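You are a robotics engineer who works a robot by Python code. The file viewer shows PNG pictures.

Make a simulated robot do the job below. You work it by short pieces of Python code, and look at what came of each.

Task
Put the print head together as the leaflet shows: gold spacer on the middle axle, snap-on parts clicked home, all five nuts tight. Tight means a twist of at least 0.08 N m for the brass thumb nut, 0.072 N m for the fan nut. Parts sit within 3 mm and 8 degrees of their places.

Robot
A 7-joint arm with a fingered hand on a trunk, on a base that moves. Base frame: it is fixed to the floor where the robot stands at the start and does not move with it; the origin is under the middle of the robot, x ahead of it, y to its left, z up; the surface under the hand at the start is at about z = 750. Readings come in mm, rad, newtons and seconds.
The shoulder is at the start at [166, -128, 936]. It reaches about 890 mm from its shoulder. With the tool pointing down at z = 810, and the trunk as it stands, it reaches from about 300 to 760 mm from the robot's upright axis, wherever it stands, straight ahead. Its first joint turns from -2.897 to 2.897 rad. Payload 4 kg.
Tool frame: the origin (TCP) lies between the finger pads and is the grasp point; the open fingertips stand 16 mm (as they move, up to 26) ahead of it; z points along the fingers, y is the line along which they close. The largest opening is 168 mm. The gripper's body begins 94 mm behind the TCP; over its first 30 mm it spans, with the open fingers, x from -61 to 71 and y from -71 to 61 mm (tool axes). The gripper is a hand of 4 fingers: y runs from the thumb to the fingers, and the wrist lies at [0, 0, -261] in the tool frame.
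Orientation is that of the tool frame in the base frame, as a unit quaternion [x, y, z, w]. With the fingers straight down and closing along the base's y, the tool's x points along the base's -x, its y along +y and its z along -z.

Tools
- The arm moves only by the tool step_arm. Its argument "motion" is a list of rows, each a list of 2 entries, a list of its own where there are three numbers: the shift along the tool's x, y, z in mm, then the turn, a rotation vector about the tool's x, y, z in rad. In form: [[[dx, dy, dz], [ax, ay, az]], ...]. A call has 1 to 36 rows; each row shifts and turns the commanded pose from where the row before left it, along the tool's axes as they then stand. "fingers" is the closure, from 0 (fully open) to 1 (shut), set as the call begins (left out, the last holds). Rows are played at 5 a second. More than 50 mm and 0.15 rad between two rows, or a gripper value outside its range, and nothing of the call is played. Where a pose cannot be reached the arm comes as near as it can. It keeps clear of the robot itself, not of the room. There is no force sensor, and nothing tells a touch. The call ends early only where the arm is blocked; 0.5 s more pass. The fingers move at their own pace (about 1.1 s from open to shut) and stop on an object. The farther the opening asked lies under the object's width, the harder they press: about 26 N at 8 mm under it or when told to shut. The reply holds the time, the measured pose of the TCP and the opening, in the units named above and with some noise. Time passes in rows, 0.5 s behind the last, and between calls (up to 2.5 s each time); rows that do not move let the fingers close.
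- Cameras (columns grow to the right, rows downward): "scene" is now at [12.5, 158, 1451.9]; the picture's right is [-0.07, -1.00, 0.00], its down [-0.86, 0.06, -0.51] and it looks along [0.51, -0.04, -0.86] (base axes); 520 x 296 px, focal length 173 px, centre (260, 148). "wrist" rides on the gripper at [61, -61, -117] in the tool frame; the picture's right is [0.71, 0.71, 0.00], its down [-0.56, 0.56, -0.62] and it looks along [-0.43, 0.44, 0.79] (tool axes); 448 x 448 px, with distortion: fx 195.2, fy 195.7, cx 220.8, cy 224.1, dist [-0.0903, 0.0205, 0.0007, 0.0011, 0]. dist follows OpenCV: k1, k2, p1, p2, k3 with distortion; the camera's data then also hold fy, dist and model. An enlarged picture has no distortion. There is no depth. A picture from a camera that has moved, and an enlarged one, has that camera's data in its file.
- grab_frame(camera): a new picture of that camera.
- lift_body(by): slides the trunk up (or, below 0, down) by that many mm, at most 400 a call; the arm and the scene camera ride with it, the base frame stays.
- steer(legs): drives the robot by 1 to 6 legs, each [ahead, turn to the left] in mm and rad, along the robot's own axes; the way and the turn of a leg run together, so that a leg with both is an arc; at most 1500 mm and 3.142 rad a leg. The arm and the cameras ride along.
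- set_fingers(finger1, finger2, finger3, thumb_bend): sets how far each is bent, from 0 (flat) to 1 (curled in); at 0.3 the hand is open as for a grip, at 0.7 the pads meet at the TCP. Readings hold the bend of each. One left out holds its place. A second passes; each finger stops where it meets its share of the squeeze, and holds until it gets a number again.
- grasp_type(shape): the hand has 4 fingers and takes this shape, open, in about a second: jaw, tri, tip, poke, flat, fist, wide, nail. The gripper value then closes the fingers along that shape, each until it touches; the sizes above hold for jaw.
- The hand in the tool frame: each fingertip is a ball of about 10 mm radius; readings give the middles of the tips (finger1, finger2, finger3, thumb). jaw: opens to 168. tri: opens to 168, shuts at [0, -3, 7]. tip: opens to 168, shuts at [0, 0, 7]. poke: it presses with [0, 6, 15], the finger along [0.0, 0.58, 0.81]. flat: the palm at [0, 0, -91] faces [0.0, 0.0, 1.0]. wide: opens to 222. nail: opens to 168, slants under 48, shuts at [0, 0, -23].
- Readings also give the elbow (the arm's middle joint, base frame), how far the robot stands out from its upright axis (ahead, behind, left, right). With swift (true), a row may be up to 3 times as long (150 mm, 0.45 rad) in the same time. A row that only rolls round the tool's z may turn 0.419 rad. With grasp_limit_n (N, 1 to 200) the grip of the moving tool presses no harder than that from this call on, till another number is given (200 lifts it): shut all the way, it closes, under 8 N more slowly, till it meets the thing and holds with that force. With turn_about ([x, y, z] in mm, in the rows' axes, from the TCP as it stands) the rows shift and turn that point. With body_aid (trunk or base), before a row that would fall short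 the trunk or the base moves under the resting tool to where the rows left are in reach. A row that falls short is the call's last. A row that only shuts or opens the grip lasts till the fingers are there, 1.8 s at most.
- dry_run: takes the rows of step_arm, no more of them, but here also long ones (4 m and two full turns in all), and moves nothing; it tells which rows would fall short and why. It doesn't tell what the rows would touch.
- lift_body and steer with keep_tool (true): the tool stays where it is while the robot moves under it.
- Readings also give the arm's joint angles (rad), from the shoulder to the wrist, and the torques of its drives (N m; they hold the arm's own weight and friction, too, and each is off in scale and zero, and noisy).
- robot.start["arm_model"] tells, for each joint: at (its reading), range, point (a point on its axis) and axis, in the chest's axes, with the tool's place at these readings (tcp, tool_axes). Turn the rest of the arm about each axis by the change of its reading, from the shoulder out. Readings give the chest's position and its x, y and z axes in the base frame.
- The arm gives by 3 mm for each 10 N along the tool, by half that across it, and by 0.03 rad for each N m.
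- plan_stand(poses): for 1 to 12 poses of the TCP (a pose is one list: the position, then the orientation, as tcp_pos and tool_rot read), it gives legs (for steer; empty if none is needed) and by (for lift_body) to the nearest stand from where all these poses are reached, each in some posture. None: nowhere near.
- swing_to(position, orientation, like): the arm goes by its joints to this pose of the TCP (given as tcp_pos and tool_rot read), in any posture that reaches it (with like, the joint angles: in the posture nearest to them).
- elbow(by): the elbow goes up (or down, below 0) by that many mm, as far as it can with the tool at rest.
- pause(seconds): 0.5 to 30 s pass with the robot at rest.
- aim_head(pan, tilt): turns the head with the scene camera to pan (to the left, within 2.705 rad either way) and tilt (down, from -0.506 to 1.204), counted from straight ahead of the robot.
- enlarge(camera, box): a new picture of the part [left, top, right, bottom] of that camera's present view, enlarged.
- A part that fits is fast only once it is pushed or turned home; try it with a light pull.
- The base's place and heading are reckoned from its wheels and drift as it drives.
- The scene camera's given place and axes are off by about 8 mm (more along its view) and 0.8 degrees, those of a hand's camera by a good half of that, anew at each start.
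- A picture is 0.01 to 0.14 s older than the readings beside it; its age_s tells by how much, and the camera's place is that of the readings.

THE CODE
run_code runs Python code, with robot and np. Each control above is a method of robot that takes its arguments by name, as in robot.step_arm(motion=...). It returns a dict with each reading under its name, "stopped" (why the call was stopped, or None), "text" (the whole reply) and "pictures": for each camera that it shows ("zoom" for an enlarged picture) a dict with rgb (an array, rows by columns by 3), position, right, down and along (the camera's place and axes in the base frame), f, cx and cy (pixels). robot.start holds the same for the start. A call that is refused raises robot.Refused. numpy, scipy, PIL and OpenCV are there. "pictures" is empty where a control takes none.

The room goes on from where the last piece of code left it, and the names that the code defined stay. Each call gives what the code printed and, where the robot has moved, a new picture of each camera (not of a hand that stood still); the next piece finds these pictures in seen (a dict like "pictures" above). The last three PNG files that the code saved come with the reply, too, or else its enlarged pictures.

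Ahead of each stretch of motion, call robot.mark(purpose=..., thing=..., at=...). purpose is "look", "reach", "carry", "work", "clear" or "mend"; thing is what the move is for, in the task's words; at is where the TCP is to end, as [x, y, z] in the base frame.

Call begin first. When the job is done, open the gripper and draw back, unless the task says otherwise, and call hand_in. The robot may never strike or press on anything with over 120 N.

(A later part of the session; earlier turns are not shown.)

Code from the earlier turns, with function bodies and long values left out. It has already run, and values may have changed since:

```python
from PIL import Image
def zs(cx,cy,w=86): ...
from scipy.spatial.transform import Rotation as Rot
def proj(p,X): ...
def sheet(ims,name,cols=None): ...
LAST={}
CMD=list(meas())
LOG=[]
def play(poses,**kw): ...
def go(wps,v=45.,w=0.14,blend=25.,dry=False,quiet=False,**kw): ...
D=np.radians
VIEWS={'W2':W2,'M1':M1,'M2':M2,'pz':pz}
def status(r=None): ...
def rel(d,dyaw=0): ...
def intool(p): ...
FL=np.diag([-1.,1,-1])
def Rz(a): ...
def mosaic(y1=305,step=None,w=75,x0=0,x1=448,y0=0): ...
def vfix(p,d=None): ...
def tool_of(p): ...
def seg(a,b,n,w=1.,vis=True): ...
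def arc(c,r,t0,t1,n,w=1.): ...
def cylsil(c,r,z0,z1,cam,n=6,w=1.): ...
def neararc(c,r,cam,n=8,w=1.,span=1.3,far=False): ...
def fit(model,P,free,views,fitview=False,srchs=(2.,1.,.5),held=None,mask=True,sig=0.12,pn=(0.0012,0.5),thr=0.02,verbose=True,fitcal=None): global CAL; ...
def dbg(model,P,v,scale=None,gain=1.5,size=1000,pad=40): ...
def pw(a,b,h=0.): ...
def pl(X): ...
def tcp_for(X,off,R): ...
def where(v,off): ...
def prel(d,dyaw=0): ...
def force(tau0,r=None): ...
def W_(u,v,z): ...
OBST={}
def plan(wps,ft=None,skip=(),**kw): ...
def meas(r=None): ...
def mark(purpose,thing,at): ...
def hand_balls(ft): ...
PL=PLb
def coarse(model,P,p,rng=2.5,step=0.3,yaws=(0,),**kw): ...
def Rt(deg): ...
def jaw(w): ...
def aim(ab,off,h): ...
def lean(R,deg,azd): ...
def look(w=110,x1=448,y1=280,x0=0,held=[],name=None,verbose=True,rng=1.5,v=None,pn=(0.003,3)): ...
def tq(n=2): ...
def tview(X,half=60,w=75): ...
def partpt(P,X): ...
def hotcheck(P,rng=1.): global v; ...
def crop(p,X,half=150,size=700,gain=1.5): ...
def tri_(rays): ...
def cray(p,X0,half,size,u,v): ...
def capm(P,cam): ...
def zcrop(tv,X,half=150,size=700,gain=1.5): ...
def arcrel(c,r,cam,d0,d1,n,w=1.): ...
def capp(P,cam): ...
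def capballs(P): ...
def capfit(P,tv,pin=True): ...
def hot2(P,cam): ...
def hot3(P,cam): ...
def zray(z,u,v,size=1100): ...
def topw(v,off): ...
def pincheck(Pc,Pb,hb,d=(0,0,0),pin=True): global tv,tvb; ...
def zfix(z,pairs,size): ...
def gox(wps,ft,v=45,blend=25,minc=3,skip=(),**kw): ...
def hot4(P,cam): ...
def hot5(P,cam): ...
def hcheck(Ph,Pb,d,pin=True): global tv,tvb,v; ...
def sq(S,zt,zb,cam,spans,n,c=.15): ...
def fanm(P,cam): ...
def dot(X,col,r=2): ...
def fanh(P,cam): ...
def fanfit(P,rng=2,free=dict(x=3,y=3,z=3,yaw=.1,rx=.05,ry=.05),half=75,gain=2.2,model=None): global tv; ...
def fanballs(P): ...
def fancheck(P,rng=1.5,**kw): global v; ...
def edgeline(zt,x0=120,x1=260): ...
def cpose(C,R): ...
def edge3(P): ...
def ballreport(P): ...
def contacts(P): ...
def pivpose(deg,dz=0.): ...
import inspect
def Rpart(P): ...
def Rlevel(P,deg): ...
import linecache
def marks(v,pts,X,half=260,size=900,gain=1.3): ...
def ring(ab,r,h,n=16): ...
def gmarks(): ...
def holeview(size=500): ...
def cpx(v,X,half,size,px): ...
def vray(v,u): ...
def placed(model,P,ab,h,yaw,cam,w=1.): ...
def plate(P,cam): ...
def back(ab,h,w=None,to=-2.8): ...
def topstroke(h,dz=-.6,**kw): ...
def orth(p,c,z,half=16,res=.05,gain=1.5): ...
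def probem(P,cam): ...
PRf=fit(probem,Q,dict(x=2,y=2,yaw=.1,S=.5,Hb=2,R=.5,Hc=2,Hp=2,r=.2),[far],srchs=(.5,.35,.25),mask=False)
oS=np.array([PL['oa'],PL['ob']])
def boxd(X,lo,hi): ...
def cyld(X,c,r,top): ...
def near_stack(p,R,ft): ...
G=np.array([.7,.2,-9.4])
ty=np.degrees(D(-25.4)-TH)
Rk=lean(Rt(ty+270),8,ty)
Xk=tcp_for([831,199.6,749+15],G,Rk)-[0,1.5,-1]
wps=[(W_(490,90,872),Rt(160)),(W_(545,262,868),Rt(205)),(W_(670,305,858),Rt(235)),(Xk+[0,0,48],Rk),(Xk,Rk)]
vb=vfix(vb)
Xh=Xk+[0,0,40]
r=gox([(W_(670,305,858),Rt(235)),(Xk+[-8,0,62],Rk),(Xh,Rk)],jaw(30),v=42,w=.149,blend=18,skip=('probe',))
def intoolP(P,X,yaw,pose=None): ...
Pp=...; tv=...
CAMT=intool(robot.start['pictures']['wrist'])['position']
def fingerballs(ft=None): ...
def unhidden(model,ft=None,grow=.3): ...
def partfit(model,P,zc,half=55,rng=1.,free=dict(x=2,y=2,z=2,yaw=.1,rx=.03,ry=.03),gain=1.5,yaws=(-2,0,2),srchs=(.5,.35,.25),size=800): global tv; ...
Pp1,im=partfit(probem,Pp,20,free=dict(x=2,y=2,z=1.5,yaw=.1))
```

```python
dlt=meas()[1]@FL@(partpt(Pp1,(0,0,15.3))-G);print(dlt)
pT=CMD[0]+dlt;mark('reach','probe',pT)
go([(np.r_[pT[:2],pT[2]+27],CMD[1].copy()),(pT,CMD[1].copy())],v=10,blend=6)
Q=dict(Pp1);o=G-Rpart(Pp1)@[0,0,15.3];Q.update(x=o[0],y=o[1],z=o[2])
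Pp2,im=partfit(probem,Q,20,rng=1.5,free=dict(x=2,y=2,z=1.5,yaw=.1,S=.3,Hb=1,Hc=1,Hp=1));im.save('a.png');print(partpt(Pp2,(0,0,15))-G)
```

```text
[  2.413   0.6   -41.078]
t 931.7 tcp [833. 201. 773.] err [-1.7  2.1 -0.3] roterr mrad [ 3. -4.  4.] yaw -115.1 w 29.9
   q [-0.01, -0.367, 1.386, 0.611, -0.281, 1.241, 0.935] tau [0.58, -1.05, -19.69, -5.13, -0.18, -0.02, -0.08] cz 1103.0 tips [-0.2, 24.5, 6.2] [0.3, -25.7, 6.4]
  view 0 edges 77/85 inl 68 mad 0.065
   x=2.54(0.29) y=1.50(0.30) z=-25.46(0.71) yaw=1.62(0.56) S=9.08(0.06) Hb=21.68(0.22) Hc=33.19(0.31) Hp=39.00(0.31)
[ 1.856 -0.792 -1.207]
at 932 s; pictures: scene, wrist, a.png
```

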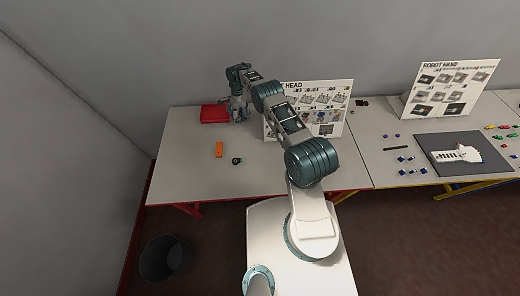

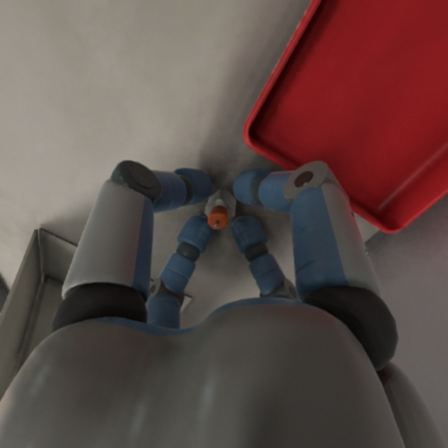

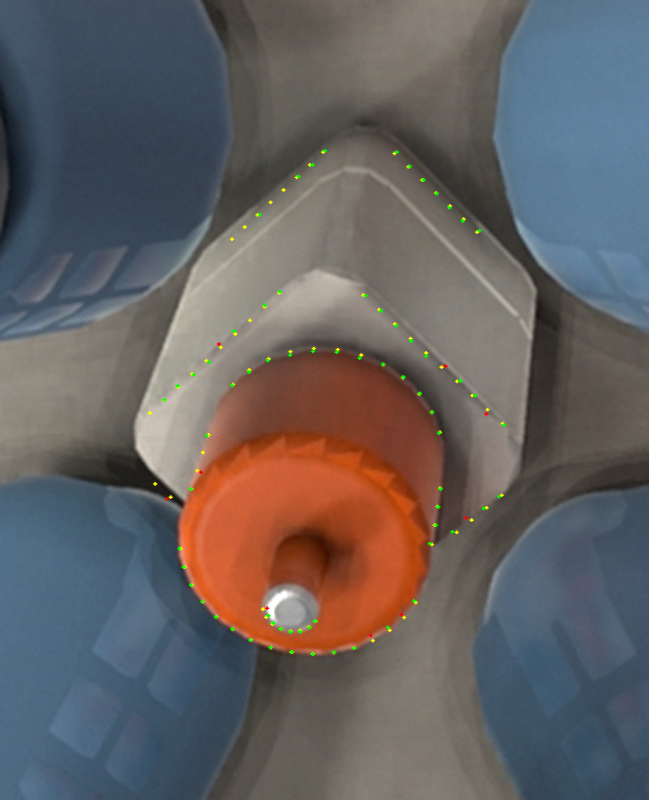

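```python
def probem(P,cam):
    S,Hb,R,Hc,r,Hp=P['S'],P['Hb'],P['R'],P['Hc'],P['r'],P['Hp'];E=[];cam=np.array(cam);b=P.get('bv',0)
    for k in range(4):
        Q=Rz(k*np.pi/2);near=(Q.T@cam)[0]>S+12
        for s0,s1 in P.get('spans',[(-6,6)]):
            p_,t_,w_=seg(Q@[S-b,s0,Hb],Q@[S-b,s1,Hb],P.get('n',10))
            ok=np.ones(len(p_),bool)
            for z in np.linspace(Hb+.5,Hc,8):
                x=p_+(cam-p_)*((z-Hb)/(cam[2]-Hb));ok&=np.hypot(x[:,0],x[:,1])>R+.8
            E.append((p_,t_,w_*ok))
            if near: E.append(seg(Q@[S-.15,s0,.3],Q@[S-.15,s1,.3],P.get('n',10),.7))
    az_=np.arctan2(cam[1],cam[0]);rc=P.get('rc',2.2)
    for k in range(4):
        a=np.pi/4+k*np.pi/2
        if abs(np.sin(a-az_))>.9: c=np.array([np.cos(a),np.sin(a)])*np.sqrt(2)*(S-rc);e=cylsil(c,rc,7,Hb-1.5,cam,n=8);E.append(max(e,key=lambda s:np.hypot(*s[0][0,:2])))
    E+=[neararc((0,0,Hc-.6),R,cam,n=18,span=1.4,far=True),neararc((0,0,Hb),R,cam,n=12,span=1.2),neararc((0,0,Hp-.4),r,cam,n=8,span=1.4,far=True)]
    E+=cylsil((0,0),R,Hb+1,Hc-2,cam,n=6)
    return E
Pp3,im=partfit(probem,dict(Pp2,bv=.1,rc=2.2,Hb=22),20,rng=0,free=dict(x=2,y=2,z=.7,yaw=.1,rx=.005,ry=.005,S=.15,Hb=1,Hc=1,Hp=1,bv=.3,rc=.7,R=.1),srchs=(.7,.45,.3,.25),size=1000);im.save('a.png');print(partpt(Pp3,(0,0,15))-G)
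```

```text
view 0 edges 101/107 inl 87 mad 0.056
   x=2.61(0.28) y=1.34(0.28) z=-25.55(0.62) yaw=0.79(0.52) rx=7.81(0.19) ry=-0.24(0.23) S=9.06(0.11) Hb=21.63(0.34) Hc=33.33(0.35) Hp=39.18(0.38) bv=-0.02(0.10) rc=2.71(0.34) R=6.94(0.05)
[ 1.877 -0.897 -1.294]
at 932 s; pictures: a.png
```

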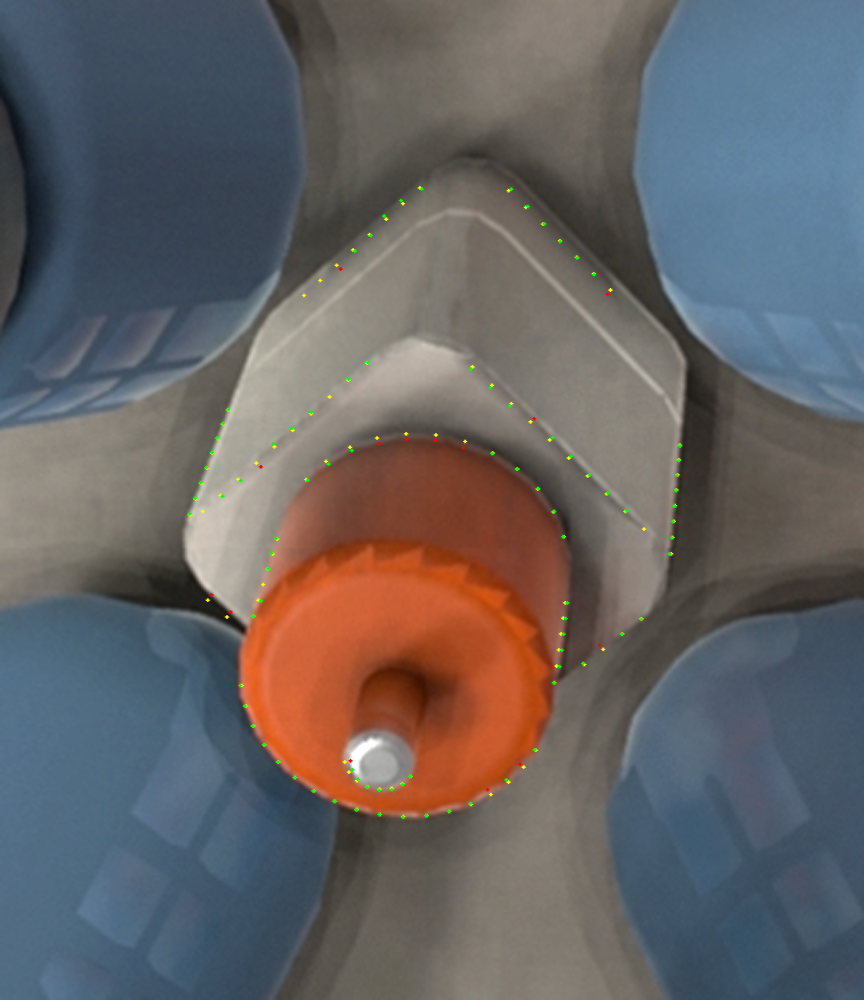

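```python
pT=CMD[0]+meas()[1]@FL@np.array([1.6,-.75,-.9]);t=(pT,CMD[1].copy())
status(play([t]*5,fingers=1.0,grasp_limit_n=7));print(LAST['fingertips'])
t=rel(np.array([0,0,12]));mark('carry','probe',t[0]);go([t],v=5);print(LAST['fingertips'])
Q=dict(Pp3);Q.update(x=Q['x']-1.7,y=Q['y']+.8,z=Q['z']+.9)
Pp4,im=partfit(probem,Q,20,rng=1.5,size=900);im.save('a.png');print(partpt(Pp4,(0,0,15))-G)
```

```text
t 933.1 tcp [832.6 200.1 773.4] err [-0.7  2.3  0.9] roterr mrad [ 3. -4.  4.] yaw -115.1 w 14.9
   q [0.016, -0.4, 1.389, 0.609, -0.281, 1.239, 0.941] tau [-0.05, -0.37, -19.37, -5.69, -0.29, 0.07, -0.03] cz 1102.8 tips [0.2, 16.2, 6.7] [0.3, -16.4, 5.9]
[[17.6, -0.5, 6.5], [0.2, 16.2, 6.7], [-15.9, -0.1, 6.4], [0.3, -16.4, 5.9]]
t 934.5 tcp [831.4 198.1 783.8] err [-1.9  0.3 -0.7] roterr mrad [ 2. -2.  4.] yaw -115.1 w 14.8
   q [0.03, -0.414, 1.356, 0.632, -0.288, 1.248, 0.951] tau [-0.31, -0.39, -19.63, -5.14, -0.34, 0.11, 0.01] cz 1102.8 tips [0.2, 16.2, 6.7] [0.3, -16.4, 5.9]
[[17.6, -0.5, 6.5], [0.2, 16.2, 6.7], [-15.9, -0.1, 6.4], [0.3, -16.4, 5.9]]
  view 0 edges 52/54 inl 49 mad 0.061
   x=1.19(0.23) y=1.79(0.28) z=-23.83(0.37) yaw=2.37(1.04) rx=5.69(0.36) ry=-1.17(0.47)
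[0.243 0.089 0.489]
at 935 s; pictures: scene, wrist, a.png
```

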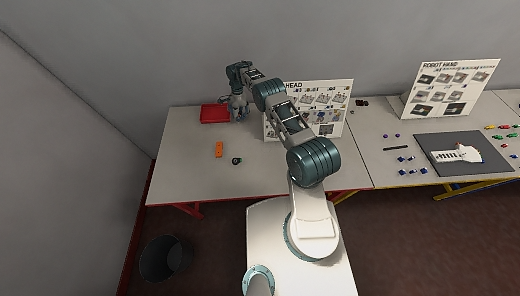

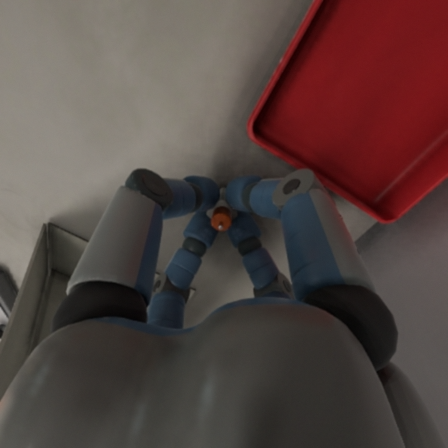

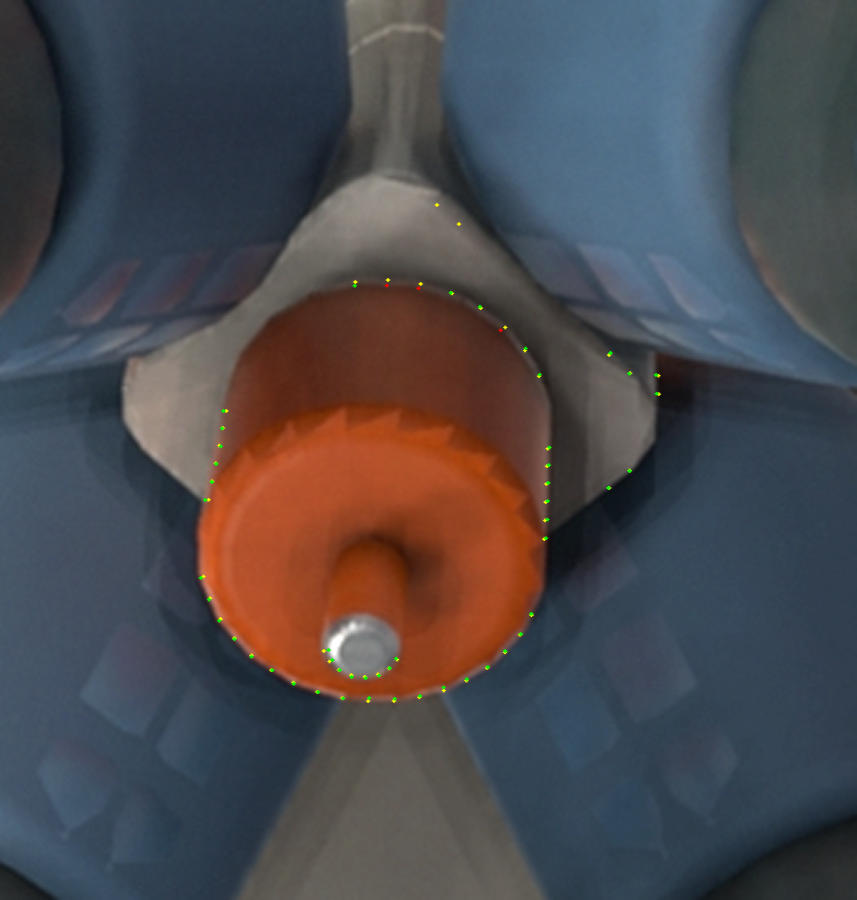

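```python
def probeh(P,cam):
    S,Hb,R,Hc,r,Hp,rc=P['S'],P['Hb'],P['R'],P['Hc'],P['r'],P['Hp'],P['rc'];E=[];c=S-rc
    # camera over the (-x,-y) corner
    for sx,sy in((-1,1),(1,-1)):
        a=np.arctan2(sy,sx);E.append(arc((sx*c,sy*c,Hb-.1),rc,a-.7,a+.7,5))
    E+=[seg((-6.2,S,Hb),(-2.2,S,Hb),6),seg((S,-6.2,Hb),(S,-2.2,Hb),6)]
    E.append(arc((-c,-c,Hb),rc,D(225)-.7,D(225)+.7,5));E.append(arc((-c,-c,.3),rc-.15,D(225)-.55,D(225)+.55,4))
    E+=[neararc((0,0,Hc-.6),R,cam,n=18,span=1.4,far=True),neararc((0,0,Hb+P.get('db',0)),R,cam,n=12,span=1.2),neararc((0,0,Hp-.4),r,cam,n=8,span=1.4,far=True)]
    E+=cylsil((0,0),R,Hb+1,Hc-2,cam,n=6)+cylsil((0,0),r,Hc+1.5,Hp-2.5,cam,n=3,w=.5)
    return E
# calibrate on the last view of the standing probe (tilt known)
def hfit(P,rng=.9,free=dict(x=2,y=2,z=1.5,yaw=.1,rx=.05,ry=.05),size=800):
    global tv
    tv=tview(partpt(P,(0,0,18)),48);Q=coarse(probeh,P,tv,rng=rng,step=.3,yaws=(-3,0,3)) if rng else P
    Q=fit(probeh,Q,free,[tv],srchs=(.5,.35,.25),mask=False);return Q,dbg(probeh,Q,tv,size=size,gain=1.7,pad=40)
Pp5,im=hfit(dict(Pp4,db=.4),size=1000,free=dict(x=2,y=2,z=1.5,yaw=.1,rx=.05,ry=.05,db=.5,rc=.4));im.save('a.png');print(partpt(Pp5,(0,0,15))-G)
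```

```text
view 0 edges 86/87 inl 80 mad 0.044
   x=0.04(0.18) y=0.65(0.19) z=-22.93(0.33) yaw=-0.11(0.63) rx=4.72(0.23) ry=0.17(0.23) db=0.94(0.15) rc=3.24(0.16)
[-0.613 -0.786  1.423]
at 935 s; pictures: a.png
```

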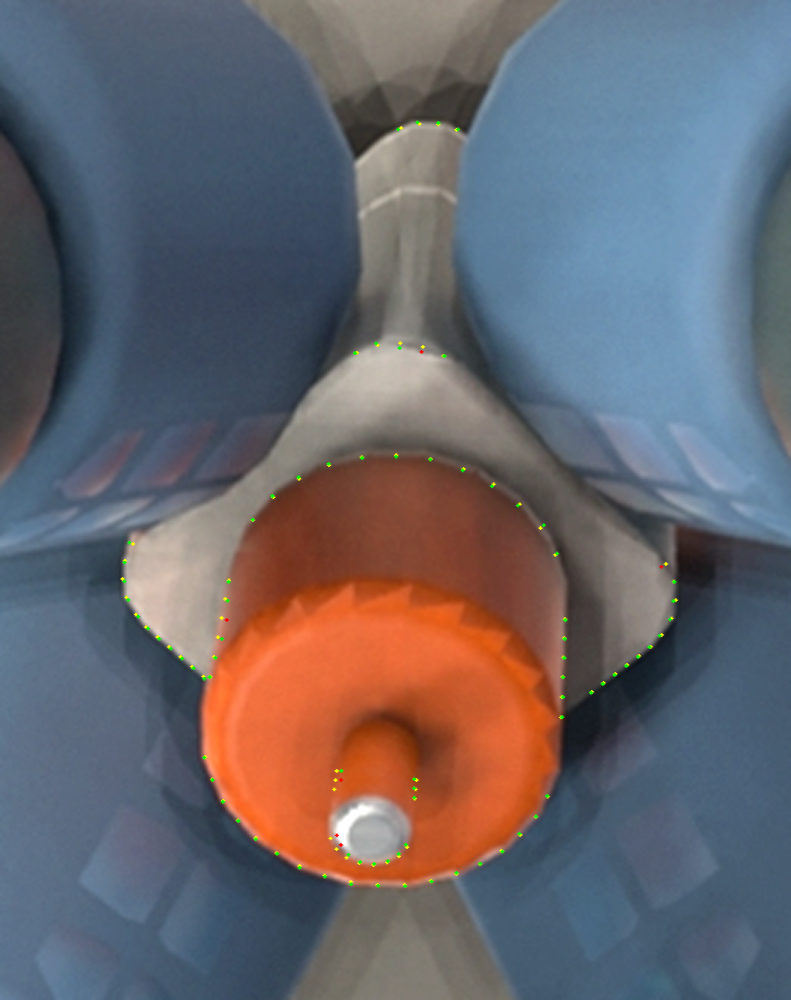

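```python
OBST.pop('probe',None)
off=partpt(Pp5,(0,0,0))+[.25,.25,-.6];Rg=Rlevel(Pp5,180);EST=np.array([0,.4,-1.2])
pg=tcp_for(pw(*oS,11.5),off,Rg)-EST;print(pg,near_stack(tcp_for(pw(*oS,0),off,Rg),Rg,LAST['fingertips']))
wps=[(CMD[0]+[-12,0,40],CMD[1].copy()),(W_(670,305,850),Rt(238)),(W_(530,130,864),Rt(210)),(np.r_[pg[:2]+[3,22],866],Rg),(pg+[0,-3,32],Rg),(pg,Rg)]
mark('carry','probe',pg)
r=gox(wps,LAST['fingertips'],v=42,w=.149,blend=20,minc=3,skip=('sink',))
if r:
    Pp6,im=hfit(Pp5);print(LAST['fingertips'])
    TR=np.array([1.2,1.8,.0]);v=look(w=90,y1=280,held=[(partpt(Pp6,(0,0,z)),13) for z in(0,12,25)],rng=1.5)
    off=partpt(Pp6,(0,0,0))+[.25,.25,-.6];print(where(v,off)-[*oS,0]);ES=[tool_of(v)[0]-CMD[0]]
    sheet([im,dbg(plate,PL,v,size=900)],'a.png')
```

```text
[ 447.569 -205.41   810.125] {'guard': 5.1, 'sF': 2.4, 'plate': 3.0}
clear {'ik': (-0.0, 59), 'arm-leaf': (43.6, 0), 'hand-leaf': (48.9, 18), 'wall': (65.1, 0), 'table': (18.2, 0), 'sF': (7.2, 59)} q [ 1.56 -1.28  0.51  2.2  -0.08  0.47  1.13]
t 938.9 tcp [ 448.3 -205.5  808.3] err [ 0.7 -0.1 -1.8] roterr mrad [-0.  1.  0.] yaw -176.7 w 14.7
   q [1.634, -1.367, 0.546, 2.147, -0.08, 0.485, 1.138] tau [0.51, -0.84, -12.29, -2.67, -0.18, -0.13, -0.02] cz 1105.5 tips [0.2, 16.2, 6.7] [0.0, -15.8, 6.6]
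  view 0 edges 84/87 inl 79 mad 0.045
   x=-0.40(0.13) y=0.43(0.14) z=-22.68(0.22) yaw=0.13(0.68) rx=3.72(0.23) ry=0.31(0.22)
[[17.6, -0.5, 6.5], [0.2, 16.2, 6.7], [-15.0, 0.3, 6.6], [0.0, -15.8, 6.6]]
view 0 edges 124/218 inl 120 mad 0.053 d [ 2.2  0.3 -0.9] [-1.11 -1.8  -1.15] sd [0.09 0.1  0.1 ] | starts [120, 120, 120, 32, 74]
  tool in plate [-55.8  -62.12  34.67] tilt mrad [-1.2 83.5] yaw -179.78 true-read [0.1 2.3 0.3] true-CMD [ 0.8  2.2 -1.5]
[ 1.404  1.998 11.417]
at 939 s; pictures: scene, wrist, a.png
```

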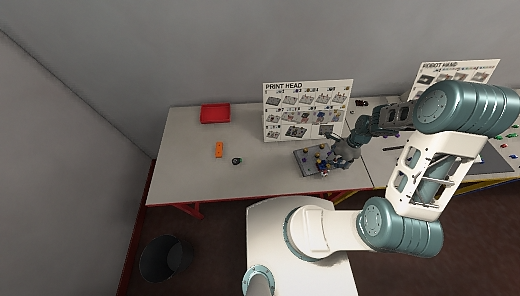

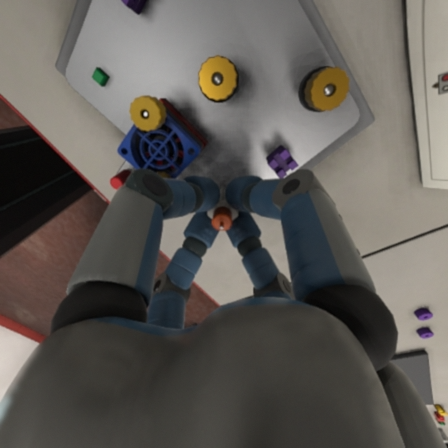

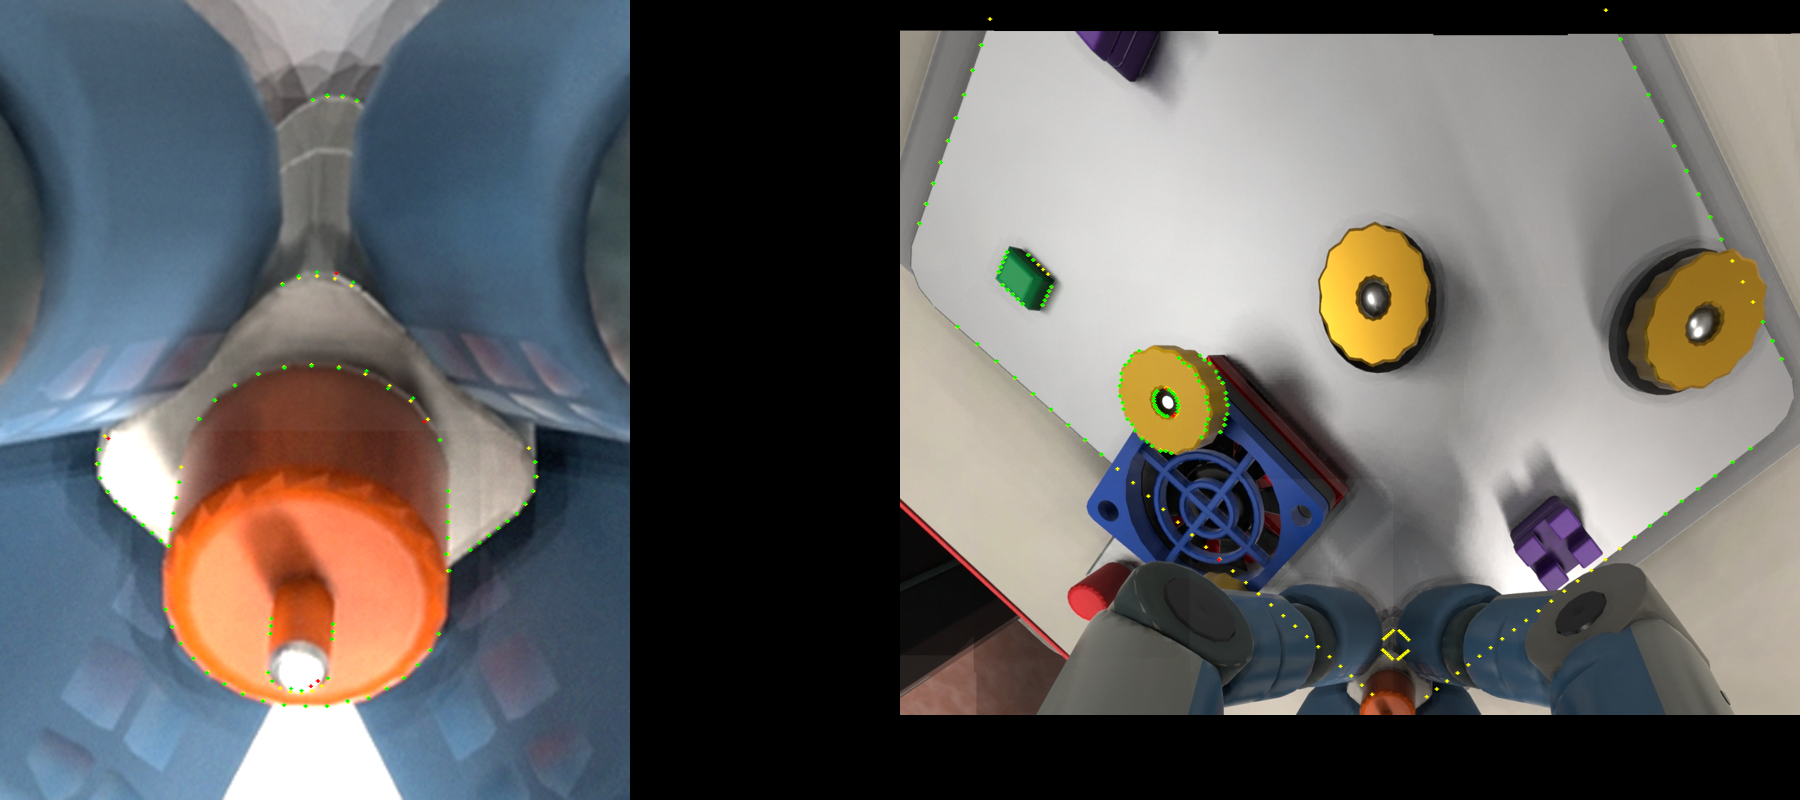

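```python
EST=np.array([.6,1.9,-1.45]);Rtrue=tool_of(v)[1]
t=aim(oS,off,7.5);mark('carry','probe',t[0]);go([t],v=2.5);tau0=np.array(LAST['joint torques'])
def pcheck(P):
    global v,off
    P,im=hfit(P);print(LAST['fingertips'],'F',force(tau0).round(1))
    v=look(w=90,y1=280,held=[(partpt(P,(0,0,z)),13) for z in(0,12,25)],rng=1.)
    off=partpt(P,(0,0,0))+[.25,.25,-.6];Rw=Rz(PL['yaw']).T@tool_of(v)[1]@FL@Rpart(P)
    print('foot-stud',(where(v,off)-[*oS,0]).round(2),'tilt deg',np.degrees(Rw[:2,2]).round(1),'yaw',np.degrees(np.arctan2(Rw[1,0],Rw[0,0])).round(1))
    im.save('a.png');return P
TR=np.array([.3,2.2,.2]);Pp7=pcheck(Pp6);ES.append(tool_of(v)[0]-CMD[0]);print(ES)
```

```text
t 940.1 tcp [ 446.6 -207.5  804.6] err [ 0.1 -0.3 -1.5] roterr mrad [-0.  1.  0.] yaw -176.7 w 13.5
   q [1.637, -1.361, 0.559, 2.147, -0.08, 0.473, 1.129] tau [0.11, -0.35, -12.07, -2.69, -0.21, 0.08, -0.04] cz 1105.5 tips [0.1, 14.5, 6.8] [-0.2, -17.1, 7.2]
  view 0 edges 83/87 inl 79 mad 0.041
   x=-0.24(0.13) y=0.50(0.14) z=-23.19(0.22) yaw=-1.11(0.65) rx=4.23(0.25) ry=0.89(0.22)
[[17.6, -0.5, 6.5], [0.1, 14.5, 6.8], [-15.0, 0.3, 6.6], [-0.2, -17.1, 7.2]] F [0. 0. 0.]
view 0 edges 126/219 inl 118 mad 0.056 d [3.  1.5 0.1] [-0.48 -2.01 -0.94] sd [0.09 0.1  0.1 ] | starts [118, 118, 55, 118, 101]
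  tool in plate [-57.14 -63.91  30.51] tilt mrad [-0.  82.9] yaw -179.80 true-read [ 0.6  2.5 -0.2] true-CMD [ 0.7  2.1 -1.7]
foot-stud [-0.06  0.17  6.73] tilt deg [-0.8 -0.5] yaw 179.0
[array([ 0.814,  2.22 , -1.547]), array([ 0.658,  2.115, -1.7  ])]
at 940 s; pictures: scene, wrist, a.png
```

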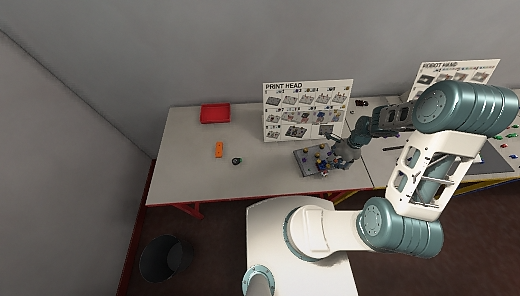

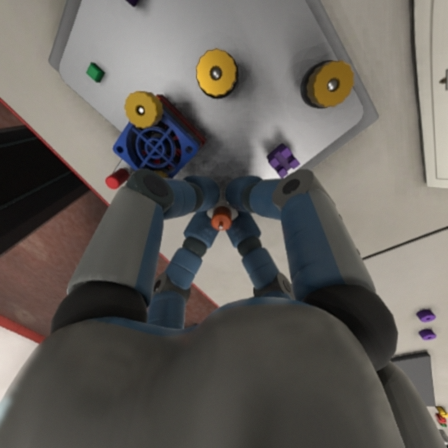

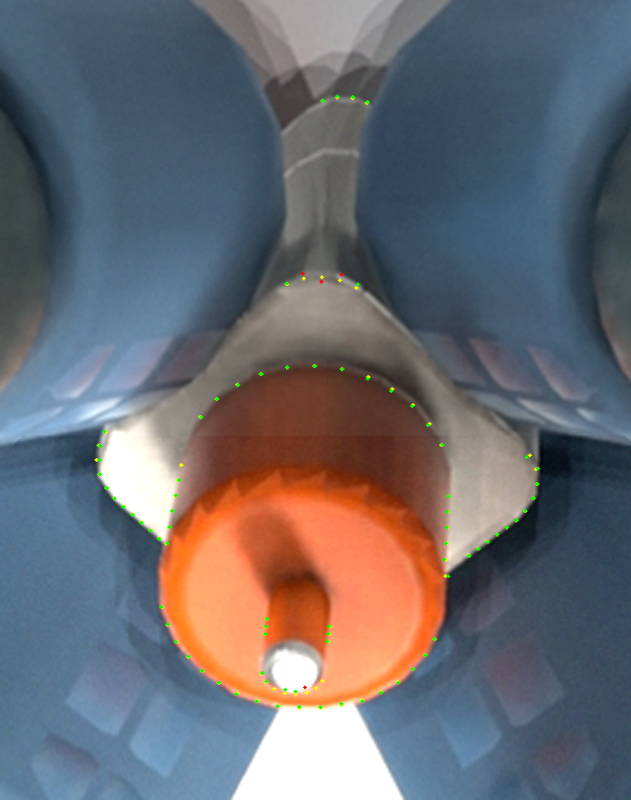

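```python
EST=np.array([.7,2.1,-1.6]);Rtrue=tool_of(v)[1]
ps=[aim(oS,off,h) for h in (6,5.2,4.4,3.6,2.8,2,1.2,.4,0)];mark('carry','probe',ps[-1][0]);status(play(ps))
Pp8=pcheck(Pp7)
```

```text
t 942.5 tcp [ 446.  -207.6  801. ] err [-0.5 -0.3  1.7] roterr mrad [-0. -3.  4.] yaw -176.4 w 13.8
   q [1.634, -1.354, 0.576, 2.142, -0.082, 0.461, 1.122] tau [0.86, -0.01, -10.28, -2.45, 0.77, -0.41, -0.05] cz 1105.6 tips [0.1, 14.5, 6.8] [-0.2, -17.1, 7.2]
  view 0 edges 86/87 inl 83 mad 0.046
   x=0.08(0.14) y=0.51(0.15) z=-22.84(0.22) yaw=0.85(0.68) rx=3.13(0.26) ry=0.64(0.22)
[[16.7, 0.0, 5.5], [0.1, 14.5, 6.8], [-15.0, 0.3, 6.6], [-0.2, -17.1, 7.2]] F [ 0.5 -3.  -7.5]
view 0 edges 124/219 inl 113 mad 0.054 d [ 1.7 -0.3  0.3] [ 0.32 -1.85 -1.03] sd [0.09 0.1  0.1 ] | starts [112, 113, 44, 112, 96]
  tool in plate [-57.05 -64.61  26.18] tilt mrad [ 1.3 84.6] yaw -179.72 true-read [ 1.3  1.8 -0.9] true-CMD [0.8 1.6 0.8]
foot-stud [-0.27 -0.54  2.76] tilt deg [-0.8 -1.7] yaw -178.9
at 942 s; pictures: scene, wrist, a.png
```

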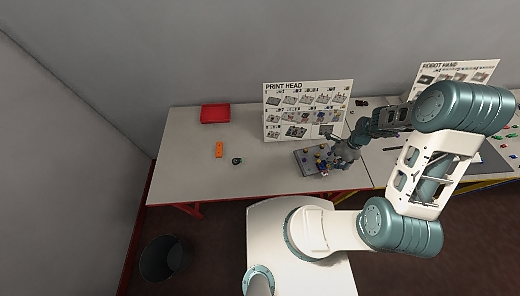

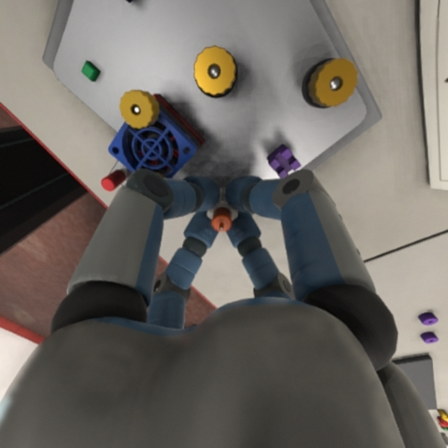

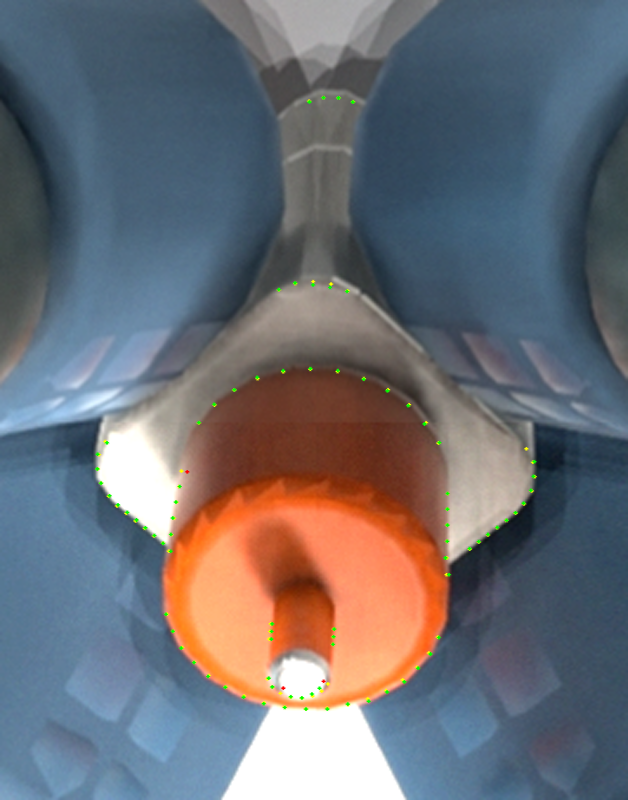

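```python
t1=prel([.15,.5,.6]);t2=prel([.3,1.1,0.2]);mark('work','probe',t2[0]);status(play([t1,t2,t2]))
Pp9=pcheck(Pp8)
```

```text
t 943.6 tcp [ 446.  -207.   800.2] err [-0.8 -0.8  0.7] roterr mrad [-2. -3. -0.] yaw -176.7 w 13.7
   q [1.634, -1.358, 0.574, 2.145, -0.079, 0.459, 1.127] tau [0.09, 0.13, -10.29, -2.36, 0.09, -0.15, -0.03] cz 1105.5 tips [0.1, 14.5, 6.8] [-0.4, -16.0, 7.5]
  view 0 edges 84/87 inl 80 mad 0.031
   x=-0.29(0.13) y=0.26(0.14) z=-22.55(0.21) yaw=-0.80(0.68) rx=3.40(0.25) ry=1.01(0.22)
[[16.7, 0.0, 5.5], [0.1, 14.5, 6.8], [-15.0, 0.3, 6.6], [-0.4, -16.0, 7.5]] F [ 0.5 -0.8 -6.1]
view 0 edges 120/219 inl 111 mad 0.051 d [ 1.2 -0.  -1.1] [-0.63 -2.33 -0.71] sd [0.09 0.1  0.1 ] | starts [111, 111, 105, 111, 104]
  tool in plate [-57.07 -64.09  26.2 ] tilt mrad [ 0.9 81.9] yaw -179.80 true-read [ 1.2  1.8 -0.1] true-CMD [0.5 1.  0.6]
foot-stud [0.07 0.15 3.09] tilt deg [-1.  -1.3] yaw 179.3
at 944 s; pictures: scene, wrist, a.png
```

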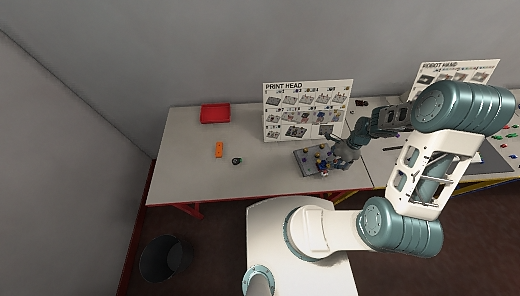

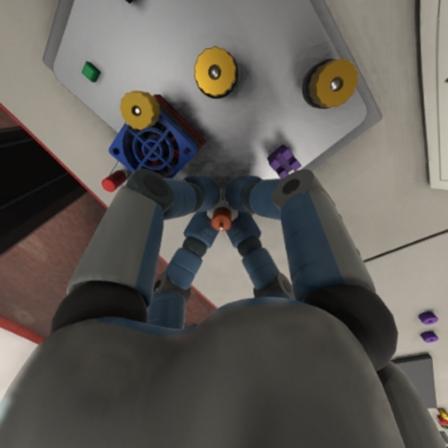

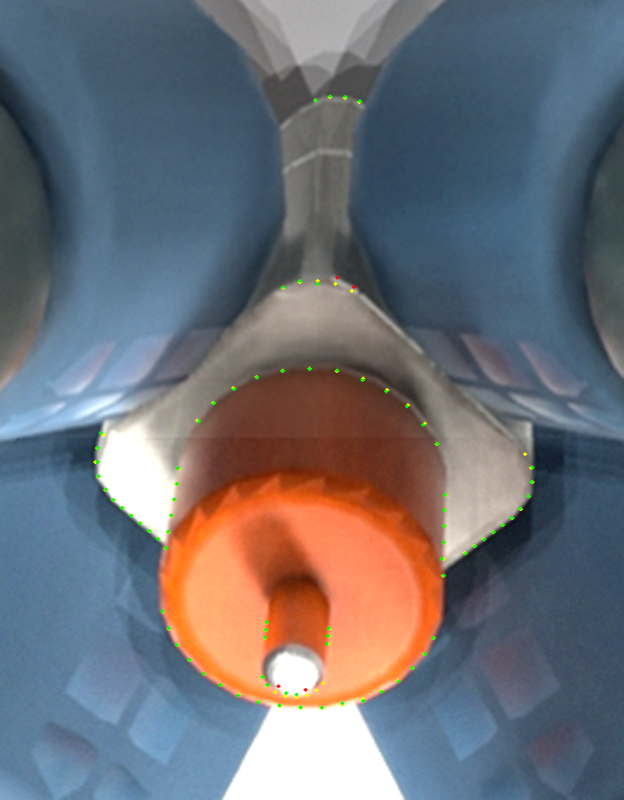

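```python
keys=[k for k in linecache.cache if not k.endswith('.py')];L_=[''.join(linecache.cache[k][2]) for k in keys if len(linecache.cache[k])>2]
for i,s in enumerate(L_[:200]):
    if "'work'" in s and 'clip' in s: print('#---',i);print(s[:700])
Lg=[(l[0],l[1],l[3][0],l[5]) for l in LOG]
for t,c,m,ta in Lg:
    q=pl(m)
    if t<200 and abs(q[0]+3)<8 and abs(abs(q[1])-68)<8 and q[2]<45: print(t,'cmd h %.1f read h %.1f'%(pl(c)[2],q[2]),np.round(ta,1))
```

```text
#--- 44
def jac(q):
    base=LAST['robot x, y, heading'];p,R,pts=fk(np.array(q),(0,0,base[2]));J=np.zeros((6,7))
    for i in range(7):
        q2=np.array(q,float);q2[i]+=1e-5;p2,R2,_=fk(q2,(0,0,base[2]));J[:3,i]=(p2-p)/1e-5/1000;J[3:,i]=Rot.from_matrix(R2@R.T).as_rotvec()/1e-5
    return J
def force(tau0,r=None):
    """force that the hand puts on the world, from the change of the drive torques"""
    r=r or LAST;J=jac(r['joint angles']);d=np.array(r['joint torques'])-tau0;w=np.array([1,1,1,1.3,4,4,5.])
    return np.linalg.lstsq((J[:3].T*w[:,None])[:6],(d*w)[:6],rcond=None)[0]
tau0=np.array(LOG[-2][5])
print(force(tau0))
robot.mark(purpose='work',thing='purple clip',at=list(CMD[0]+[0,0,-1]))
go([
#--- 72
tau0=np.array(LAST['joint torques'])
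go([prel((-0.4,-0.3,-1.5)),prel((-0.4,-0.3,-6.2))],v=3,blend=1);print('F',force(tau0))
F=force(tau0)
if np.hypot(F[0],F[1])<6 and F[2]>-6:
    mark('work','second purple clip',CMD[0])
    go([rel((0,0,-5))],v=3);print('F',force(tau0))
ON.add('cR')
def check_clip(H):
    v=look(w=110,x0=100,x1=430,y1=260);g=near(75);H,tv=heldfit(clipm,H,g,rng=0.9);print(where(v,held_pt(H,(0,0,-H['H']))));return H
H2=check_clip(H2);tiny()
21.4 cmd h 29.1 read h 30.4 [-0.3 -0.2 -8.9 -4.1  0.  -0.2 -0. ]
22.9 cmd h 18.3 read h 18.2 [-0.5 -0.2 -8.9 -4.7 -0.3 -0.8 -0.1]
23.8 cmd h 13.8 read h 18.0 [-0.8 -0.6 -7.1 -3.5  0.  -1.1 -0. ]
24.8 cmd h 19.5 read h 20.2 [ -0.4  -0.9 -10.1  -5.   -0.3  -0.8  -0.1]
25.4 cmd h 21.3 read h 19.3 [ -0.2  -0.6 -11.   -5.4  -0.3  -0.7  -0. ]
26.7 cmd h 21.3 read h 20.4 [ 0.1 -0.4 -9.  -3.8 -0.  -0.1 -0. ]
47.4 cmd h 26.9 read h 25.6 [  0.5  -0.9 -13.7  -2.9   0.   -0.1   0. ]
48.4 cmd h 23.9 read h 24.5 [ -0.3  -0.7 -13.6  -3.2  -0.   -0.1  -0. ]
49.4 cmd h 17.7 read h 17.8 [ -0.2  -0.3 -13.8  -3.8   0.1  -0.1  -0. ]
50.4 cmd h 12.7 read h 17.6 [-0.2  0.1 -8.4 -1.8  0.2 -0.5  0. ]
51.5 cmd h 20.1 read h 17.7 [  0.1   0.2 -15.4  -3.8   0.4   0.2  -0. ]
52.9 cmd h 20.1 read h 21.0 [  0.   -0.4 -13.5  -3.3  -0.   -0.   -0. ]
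at 944 s; pictures: none, as the robot has not moved
```

```python
ps=[rel([0,0,-z]) for z in (0,.5,1.2,1.9,2.6)];mark('work','probe',ps[-1][0]);status(play(ps,fingers=1.0,grasp_limit_n=12))
Pp10=pcheck(Pp9)
```

```text
t 945.2 tcp [ 446.  -206.5  799.3] err [-0.8 -0.3  2.4] roterr mrad [-2. -3. -0.] yaw -176.7 w 14.9
   q [1.632, -1.354, 0.578, 2.145, -0.079, 0.454, 1.126] tau [0.27, -0.17, -9.51, -1.64, 0.1, -0.2, -0.06] cz 1105.6 tips [0.1, 14.5, 6.8] [0.6, -15.6, 5.4]
  view 0 edges 84/87 inl 79 mad 0.040
   x=-0.38(0.13) y=-0.00(0.13) z=-21.83(0.21) yaw=0.21(0.65) rx=2.31(0.24) ry=1.00(0.23)
[[16.4, -0.2, 5.6], [0.1, 14.5, 6.8], [-15.0, 0.3, 6.6], [0.6, -15.6, 5.4]] F [ 0.5 -0.6 -9.1]
view 0 edges 125/219 inl 113 mad 0.058 d [ 2.3  1.1 -0.9] [-0.08 -1.52 -0.59] sd [0.09 0.1  0.09] | starts [113, 108, 38, 113, 102]
  tool in plate [-57.02 -64.33  24.91] tilt mrad [ 1.5 81.8] yaw -179.80 true-read [ 1.3  1.  -0.5] true-CMD [0.5 0.7 1.9]
foot-stud [0.22 0.11 2.54] tilt deg [-1.1 -2.4] yaw -179.7
at 945 s; pictures: scene, wrist, a.png
```

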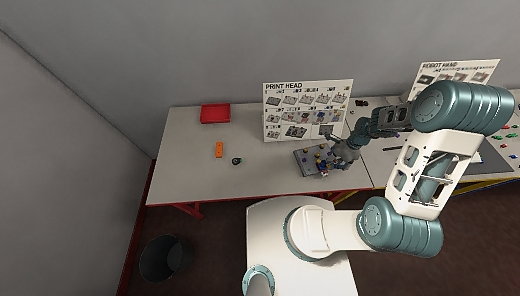

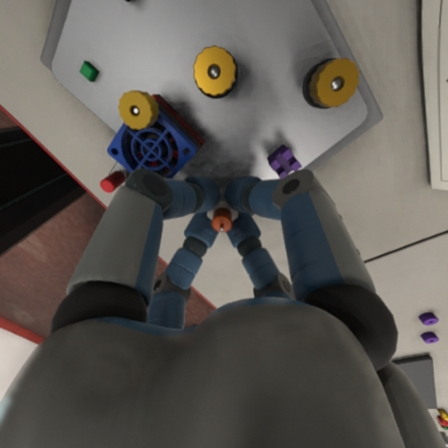

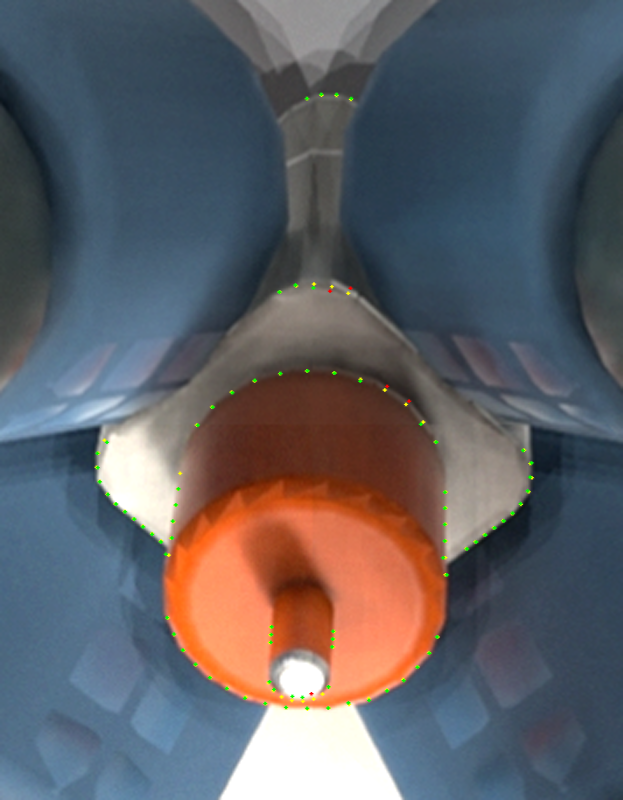

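```python
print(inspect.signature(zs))
for k in ('top2','pz','hot1','g1','th9','th3','th4'):
    p=VIEWS[k];print(k,np.round(p['position']),np.round(p['along'],2),p['rgb'].shape)
z=robot.enlarge(camera='scene',box=[310,116,346,142])['pictures']['zoom'];im=Image.fromarray(np.clip(z['rgb']*1.3,0,255).astype(np.uint8));im=im.resize((im.width*2,im.height*2),Image.BICUBIC)
ims=[im]+[Image.fromarray(VIEWS[k]['rgb']).resize((775,550)) for k in ('top2','hot1','g1')]
sheet(ims,'a.png',2)
```

```text
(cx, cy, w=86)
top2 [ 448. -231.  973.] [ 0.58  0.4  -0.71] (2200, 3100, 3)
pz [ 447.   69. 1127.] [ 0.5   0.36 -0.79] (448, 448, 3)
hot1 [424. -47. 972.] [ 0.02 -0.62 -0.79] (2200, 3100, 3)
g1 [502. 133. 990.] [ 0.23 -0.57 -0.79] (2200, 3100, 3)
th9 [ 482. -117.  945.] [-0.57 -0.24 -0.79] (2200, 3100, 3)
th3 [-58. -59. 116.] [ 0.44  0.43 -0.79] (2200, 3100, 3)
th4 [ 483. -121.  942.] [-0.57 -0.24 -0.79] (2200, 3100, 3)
at 945 s; pictures: none, as the robot has not moved
```

View a.png

```text
The path a.png is not an absolute path, it should start with `/`. Maybe you meant /a.png?
```

```python
import os; print(os.getcwd(),[i.size for i in ims])
W=Image.new('RGB',(1800,1250))
for i,im in enumerate(ims): W.paste(im,((i%2)*900,(i//2)*660))
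W.save('c.png')
```

```text
/workdir/runs/start0 [(1040, 592), (775, 550), (775, 550), (775, 550)]
at 945 s; pictures: c.png
```

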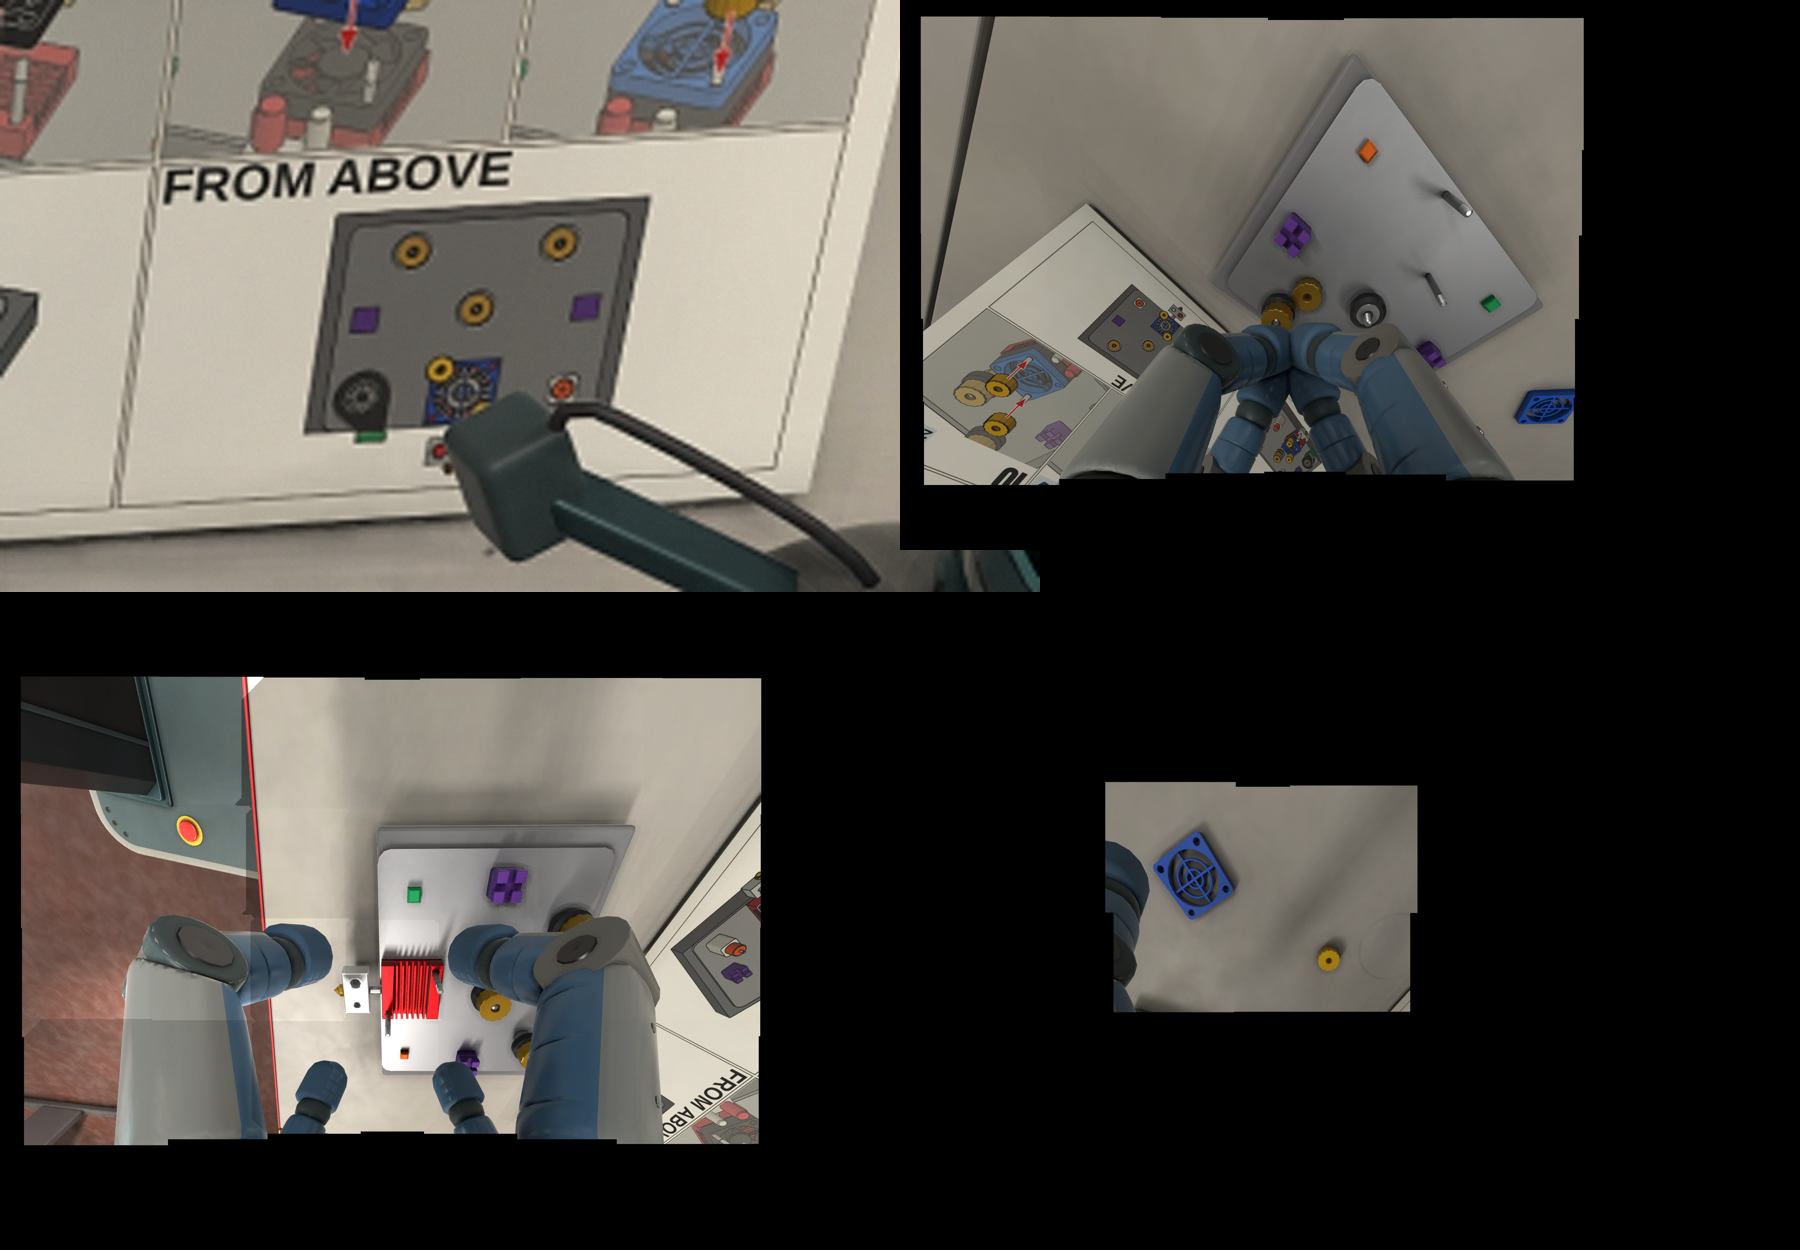

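```python
import cv2
srcp=np.array([(412.5,251),(559.5,243),(475.5,308.5),(365,320),(586,307),(440,369)]);dst=np.array([(39.8,44.8),(39.9,-44.9),(0,0),(-2.9,68.15),(-2.9,-68.15),(-39,16)])
Hm,_=cv2.findHomography(srcp,dst);f_h=lambda p:cv2.perspectiveTransform(np.array(p,float)[None],Hm)[0]
print((f_h(srcp)-dst).round(2),f_h([(563,388),(361,397)]).round(1))
t2=VIEWS['top2']['rgb'];x0,y0=(1070-900)*4,275*4
c=Image.fromarray(np.clip(t2[y0:y0+480,x0:x0+520]*1.6,0,255).astype(np.uint8)).resize((1300,1200),Image.BICUBIC);c.save('d.png')
```

```text
[[ 0.31 -0.02]
 [-0.23  0.11]
 [ 0.2   0.05]
 [-0.39 -0.1 ]
 [-0.01 -0.16]
 [ 0.12  0.12]] [[-56.2 -63.4]
 [-55.1  63.5]]
at 945 s; pictures: d.png
```

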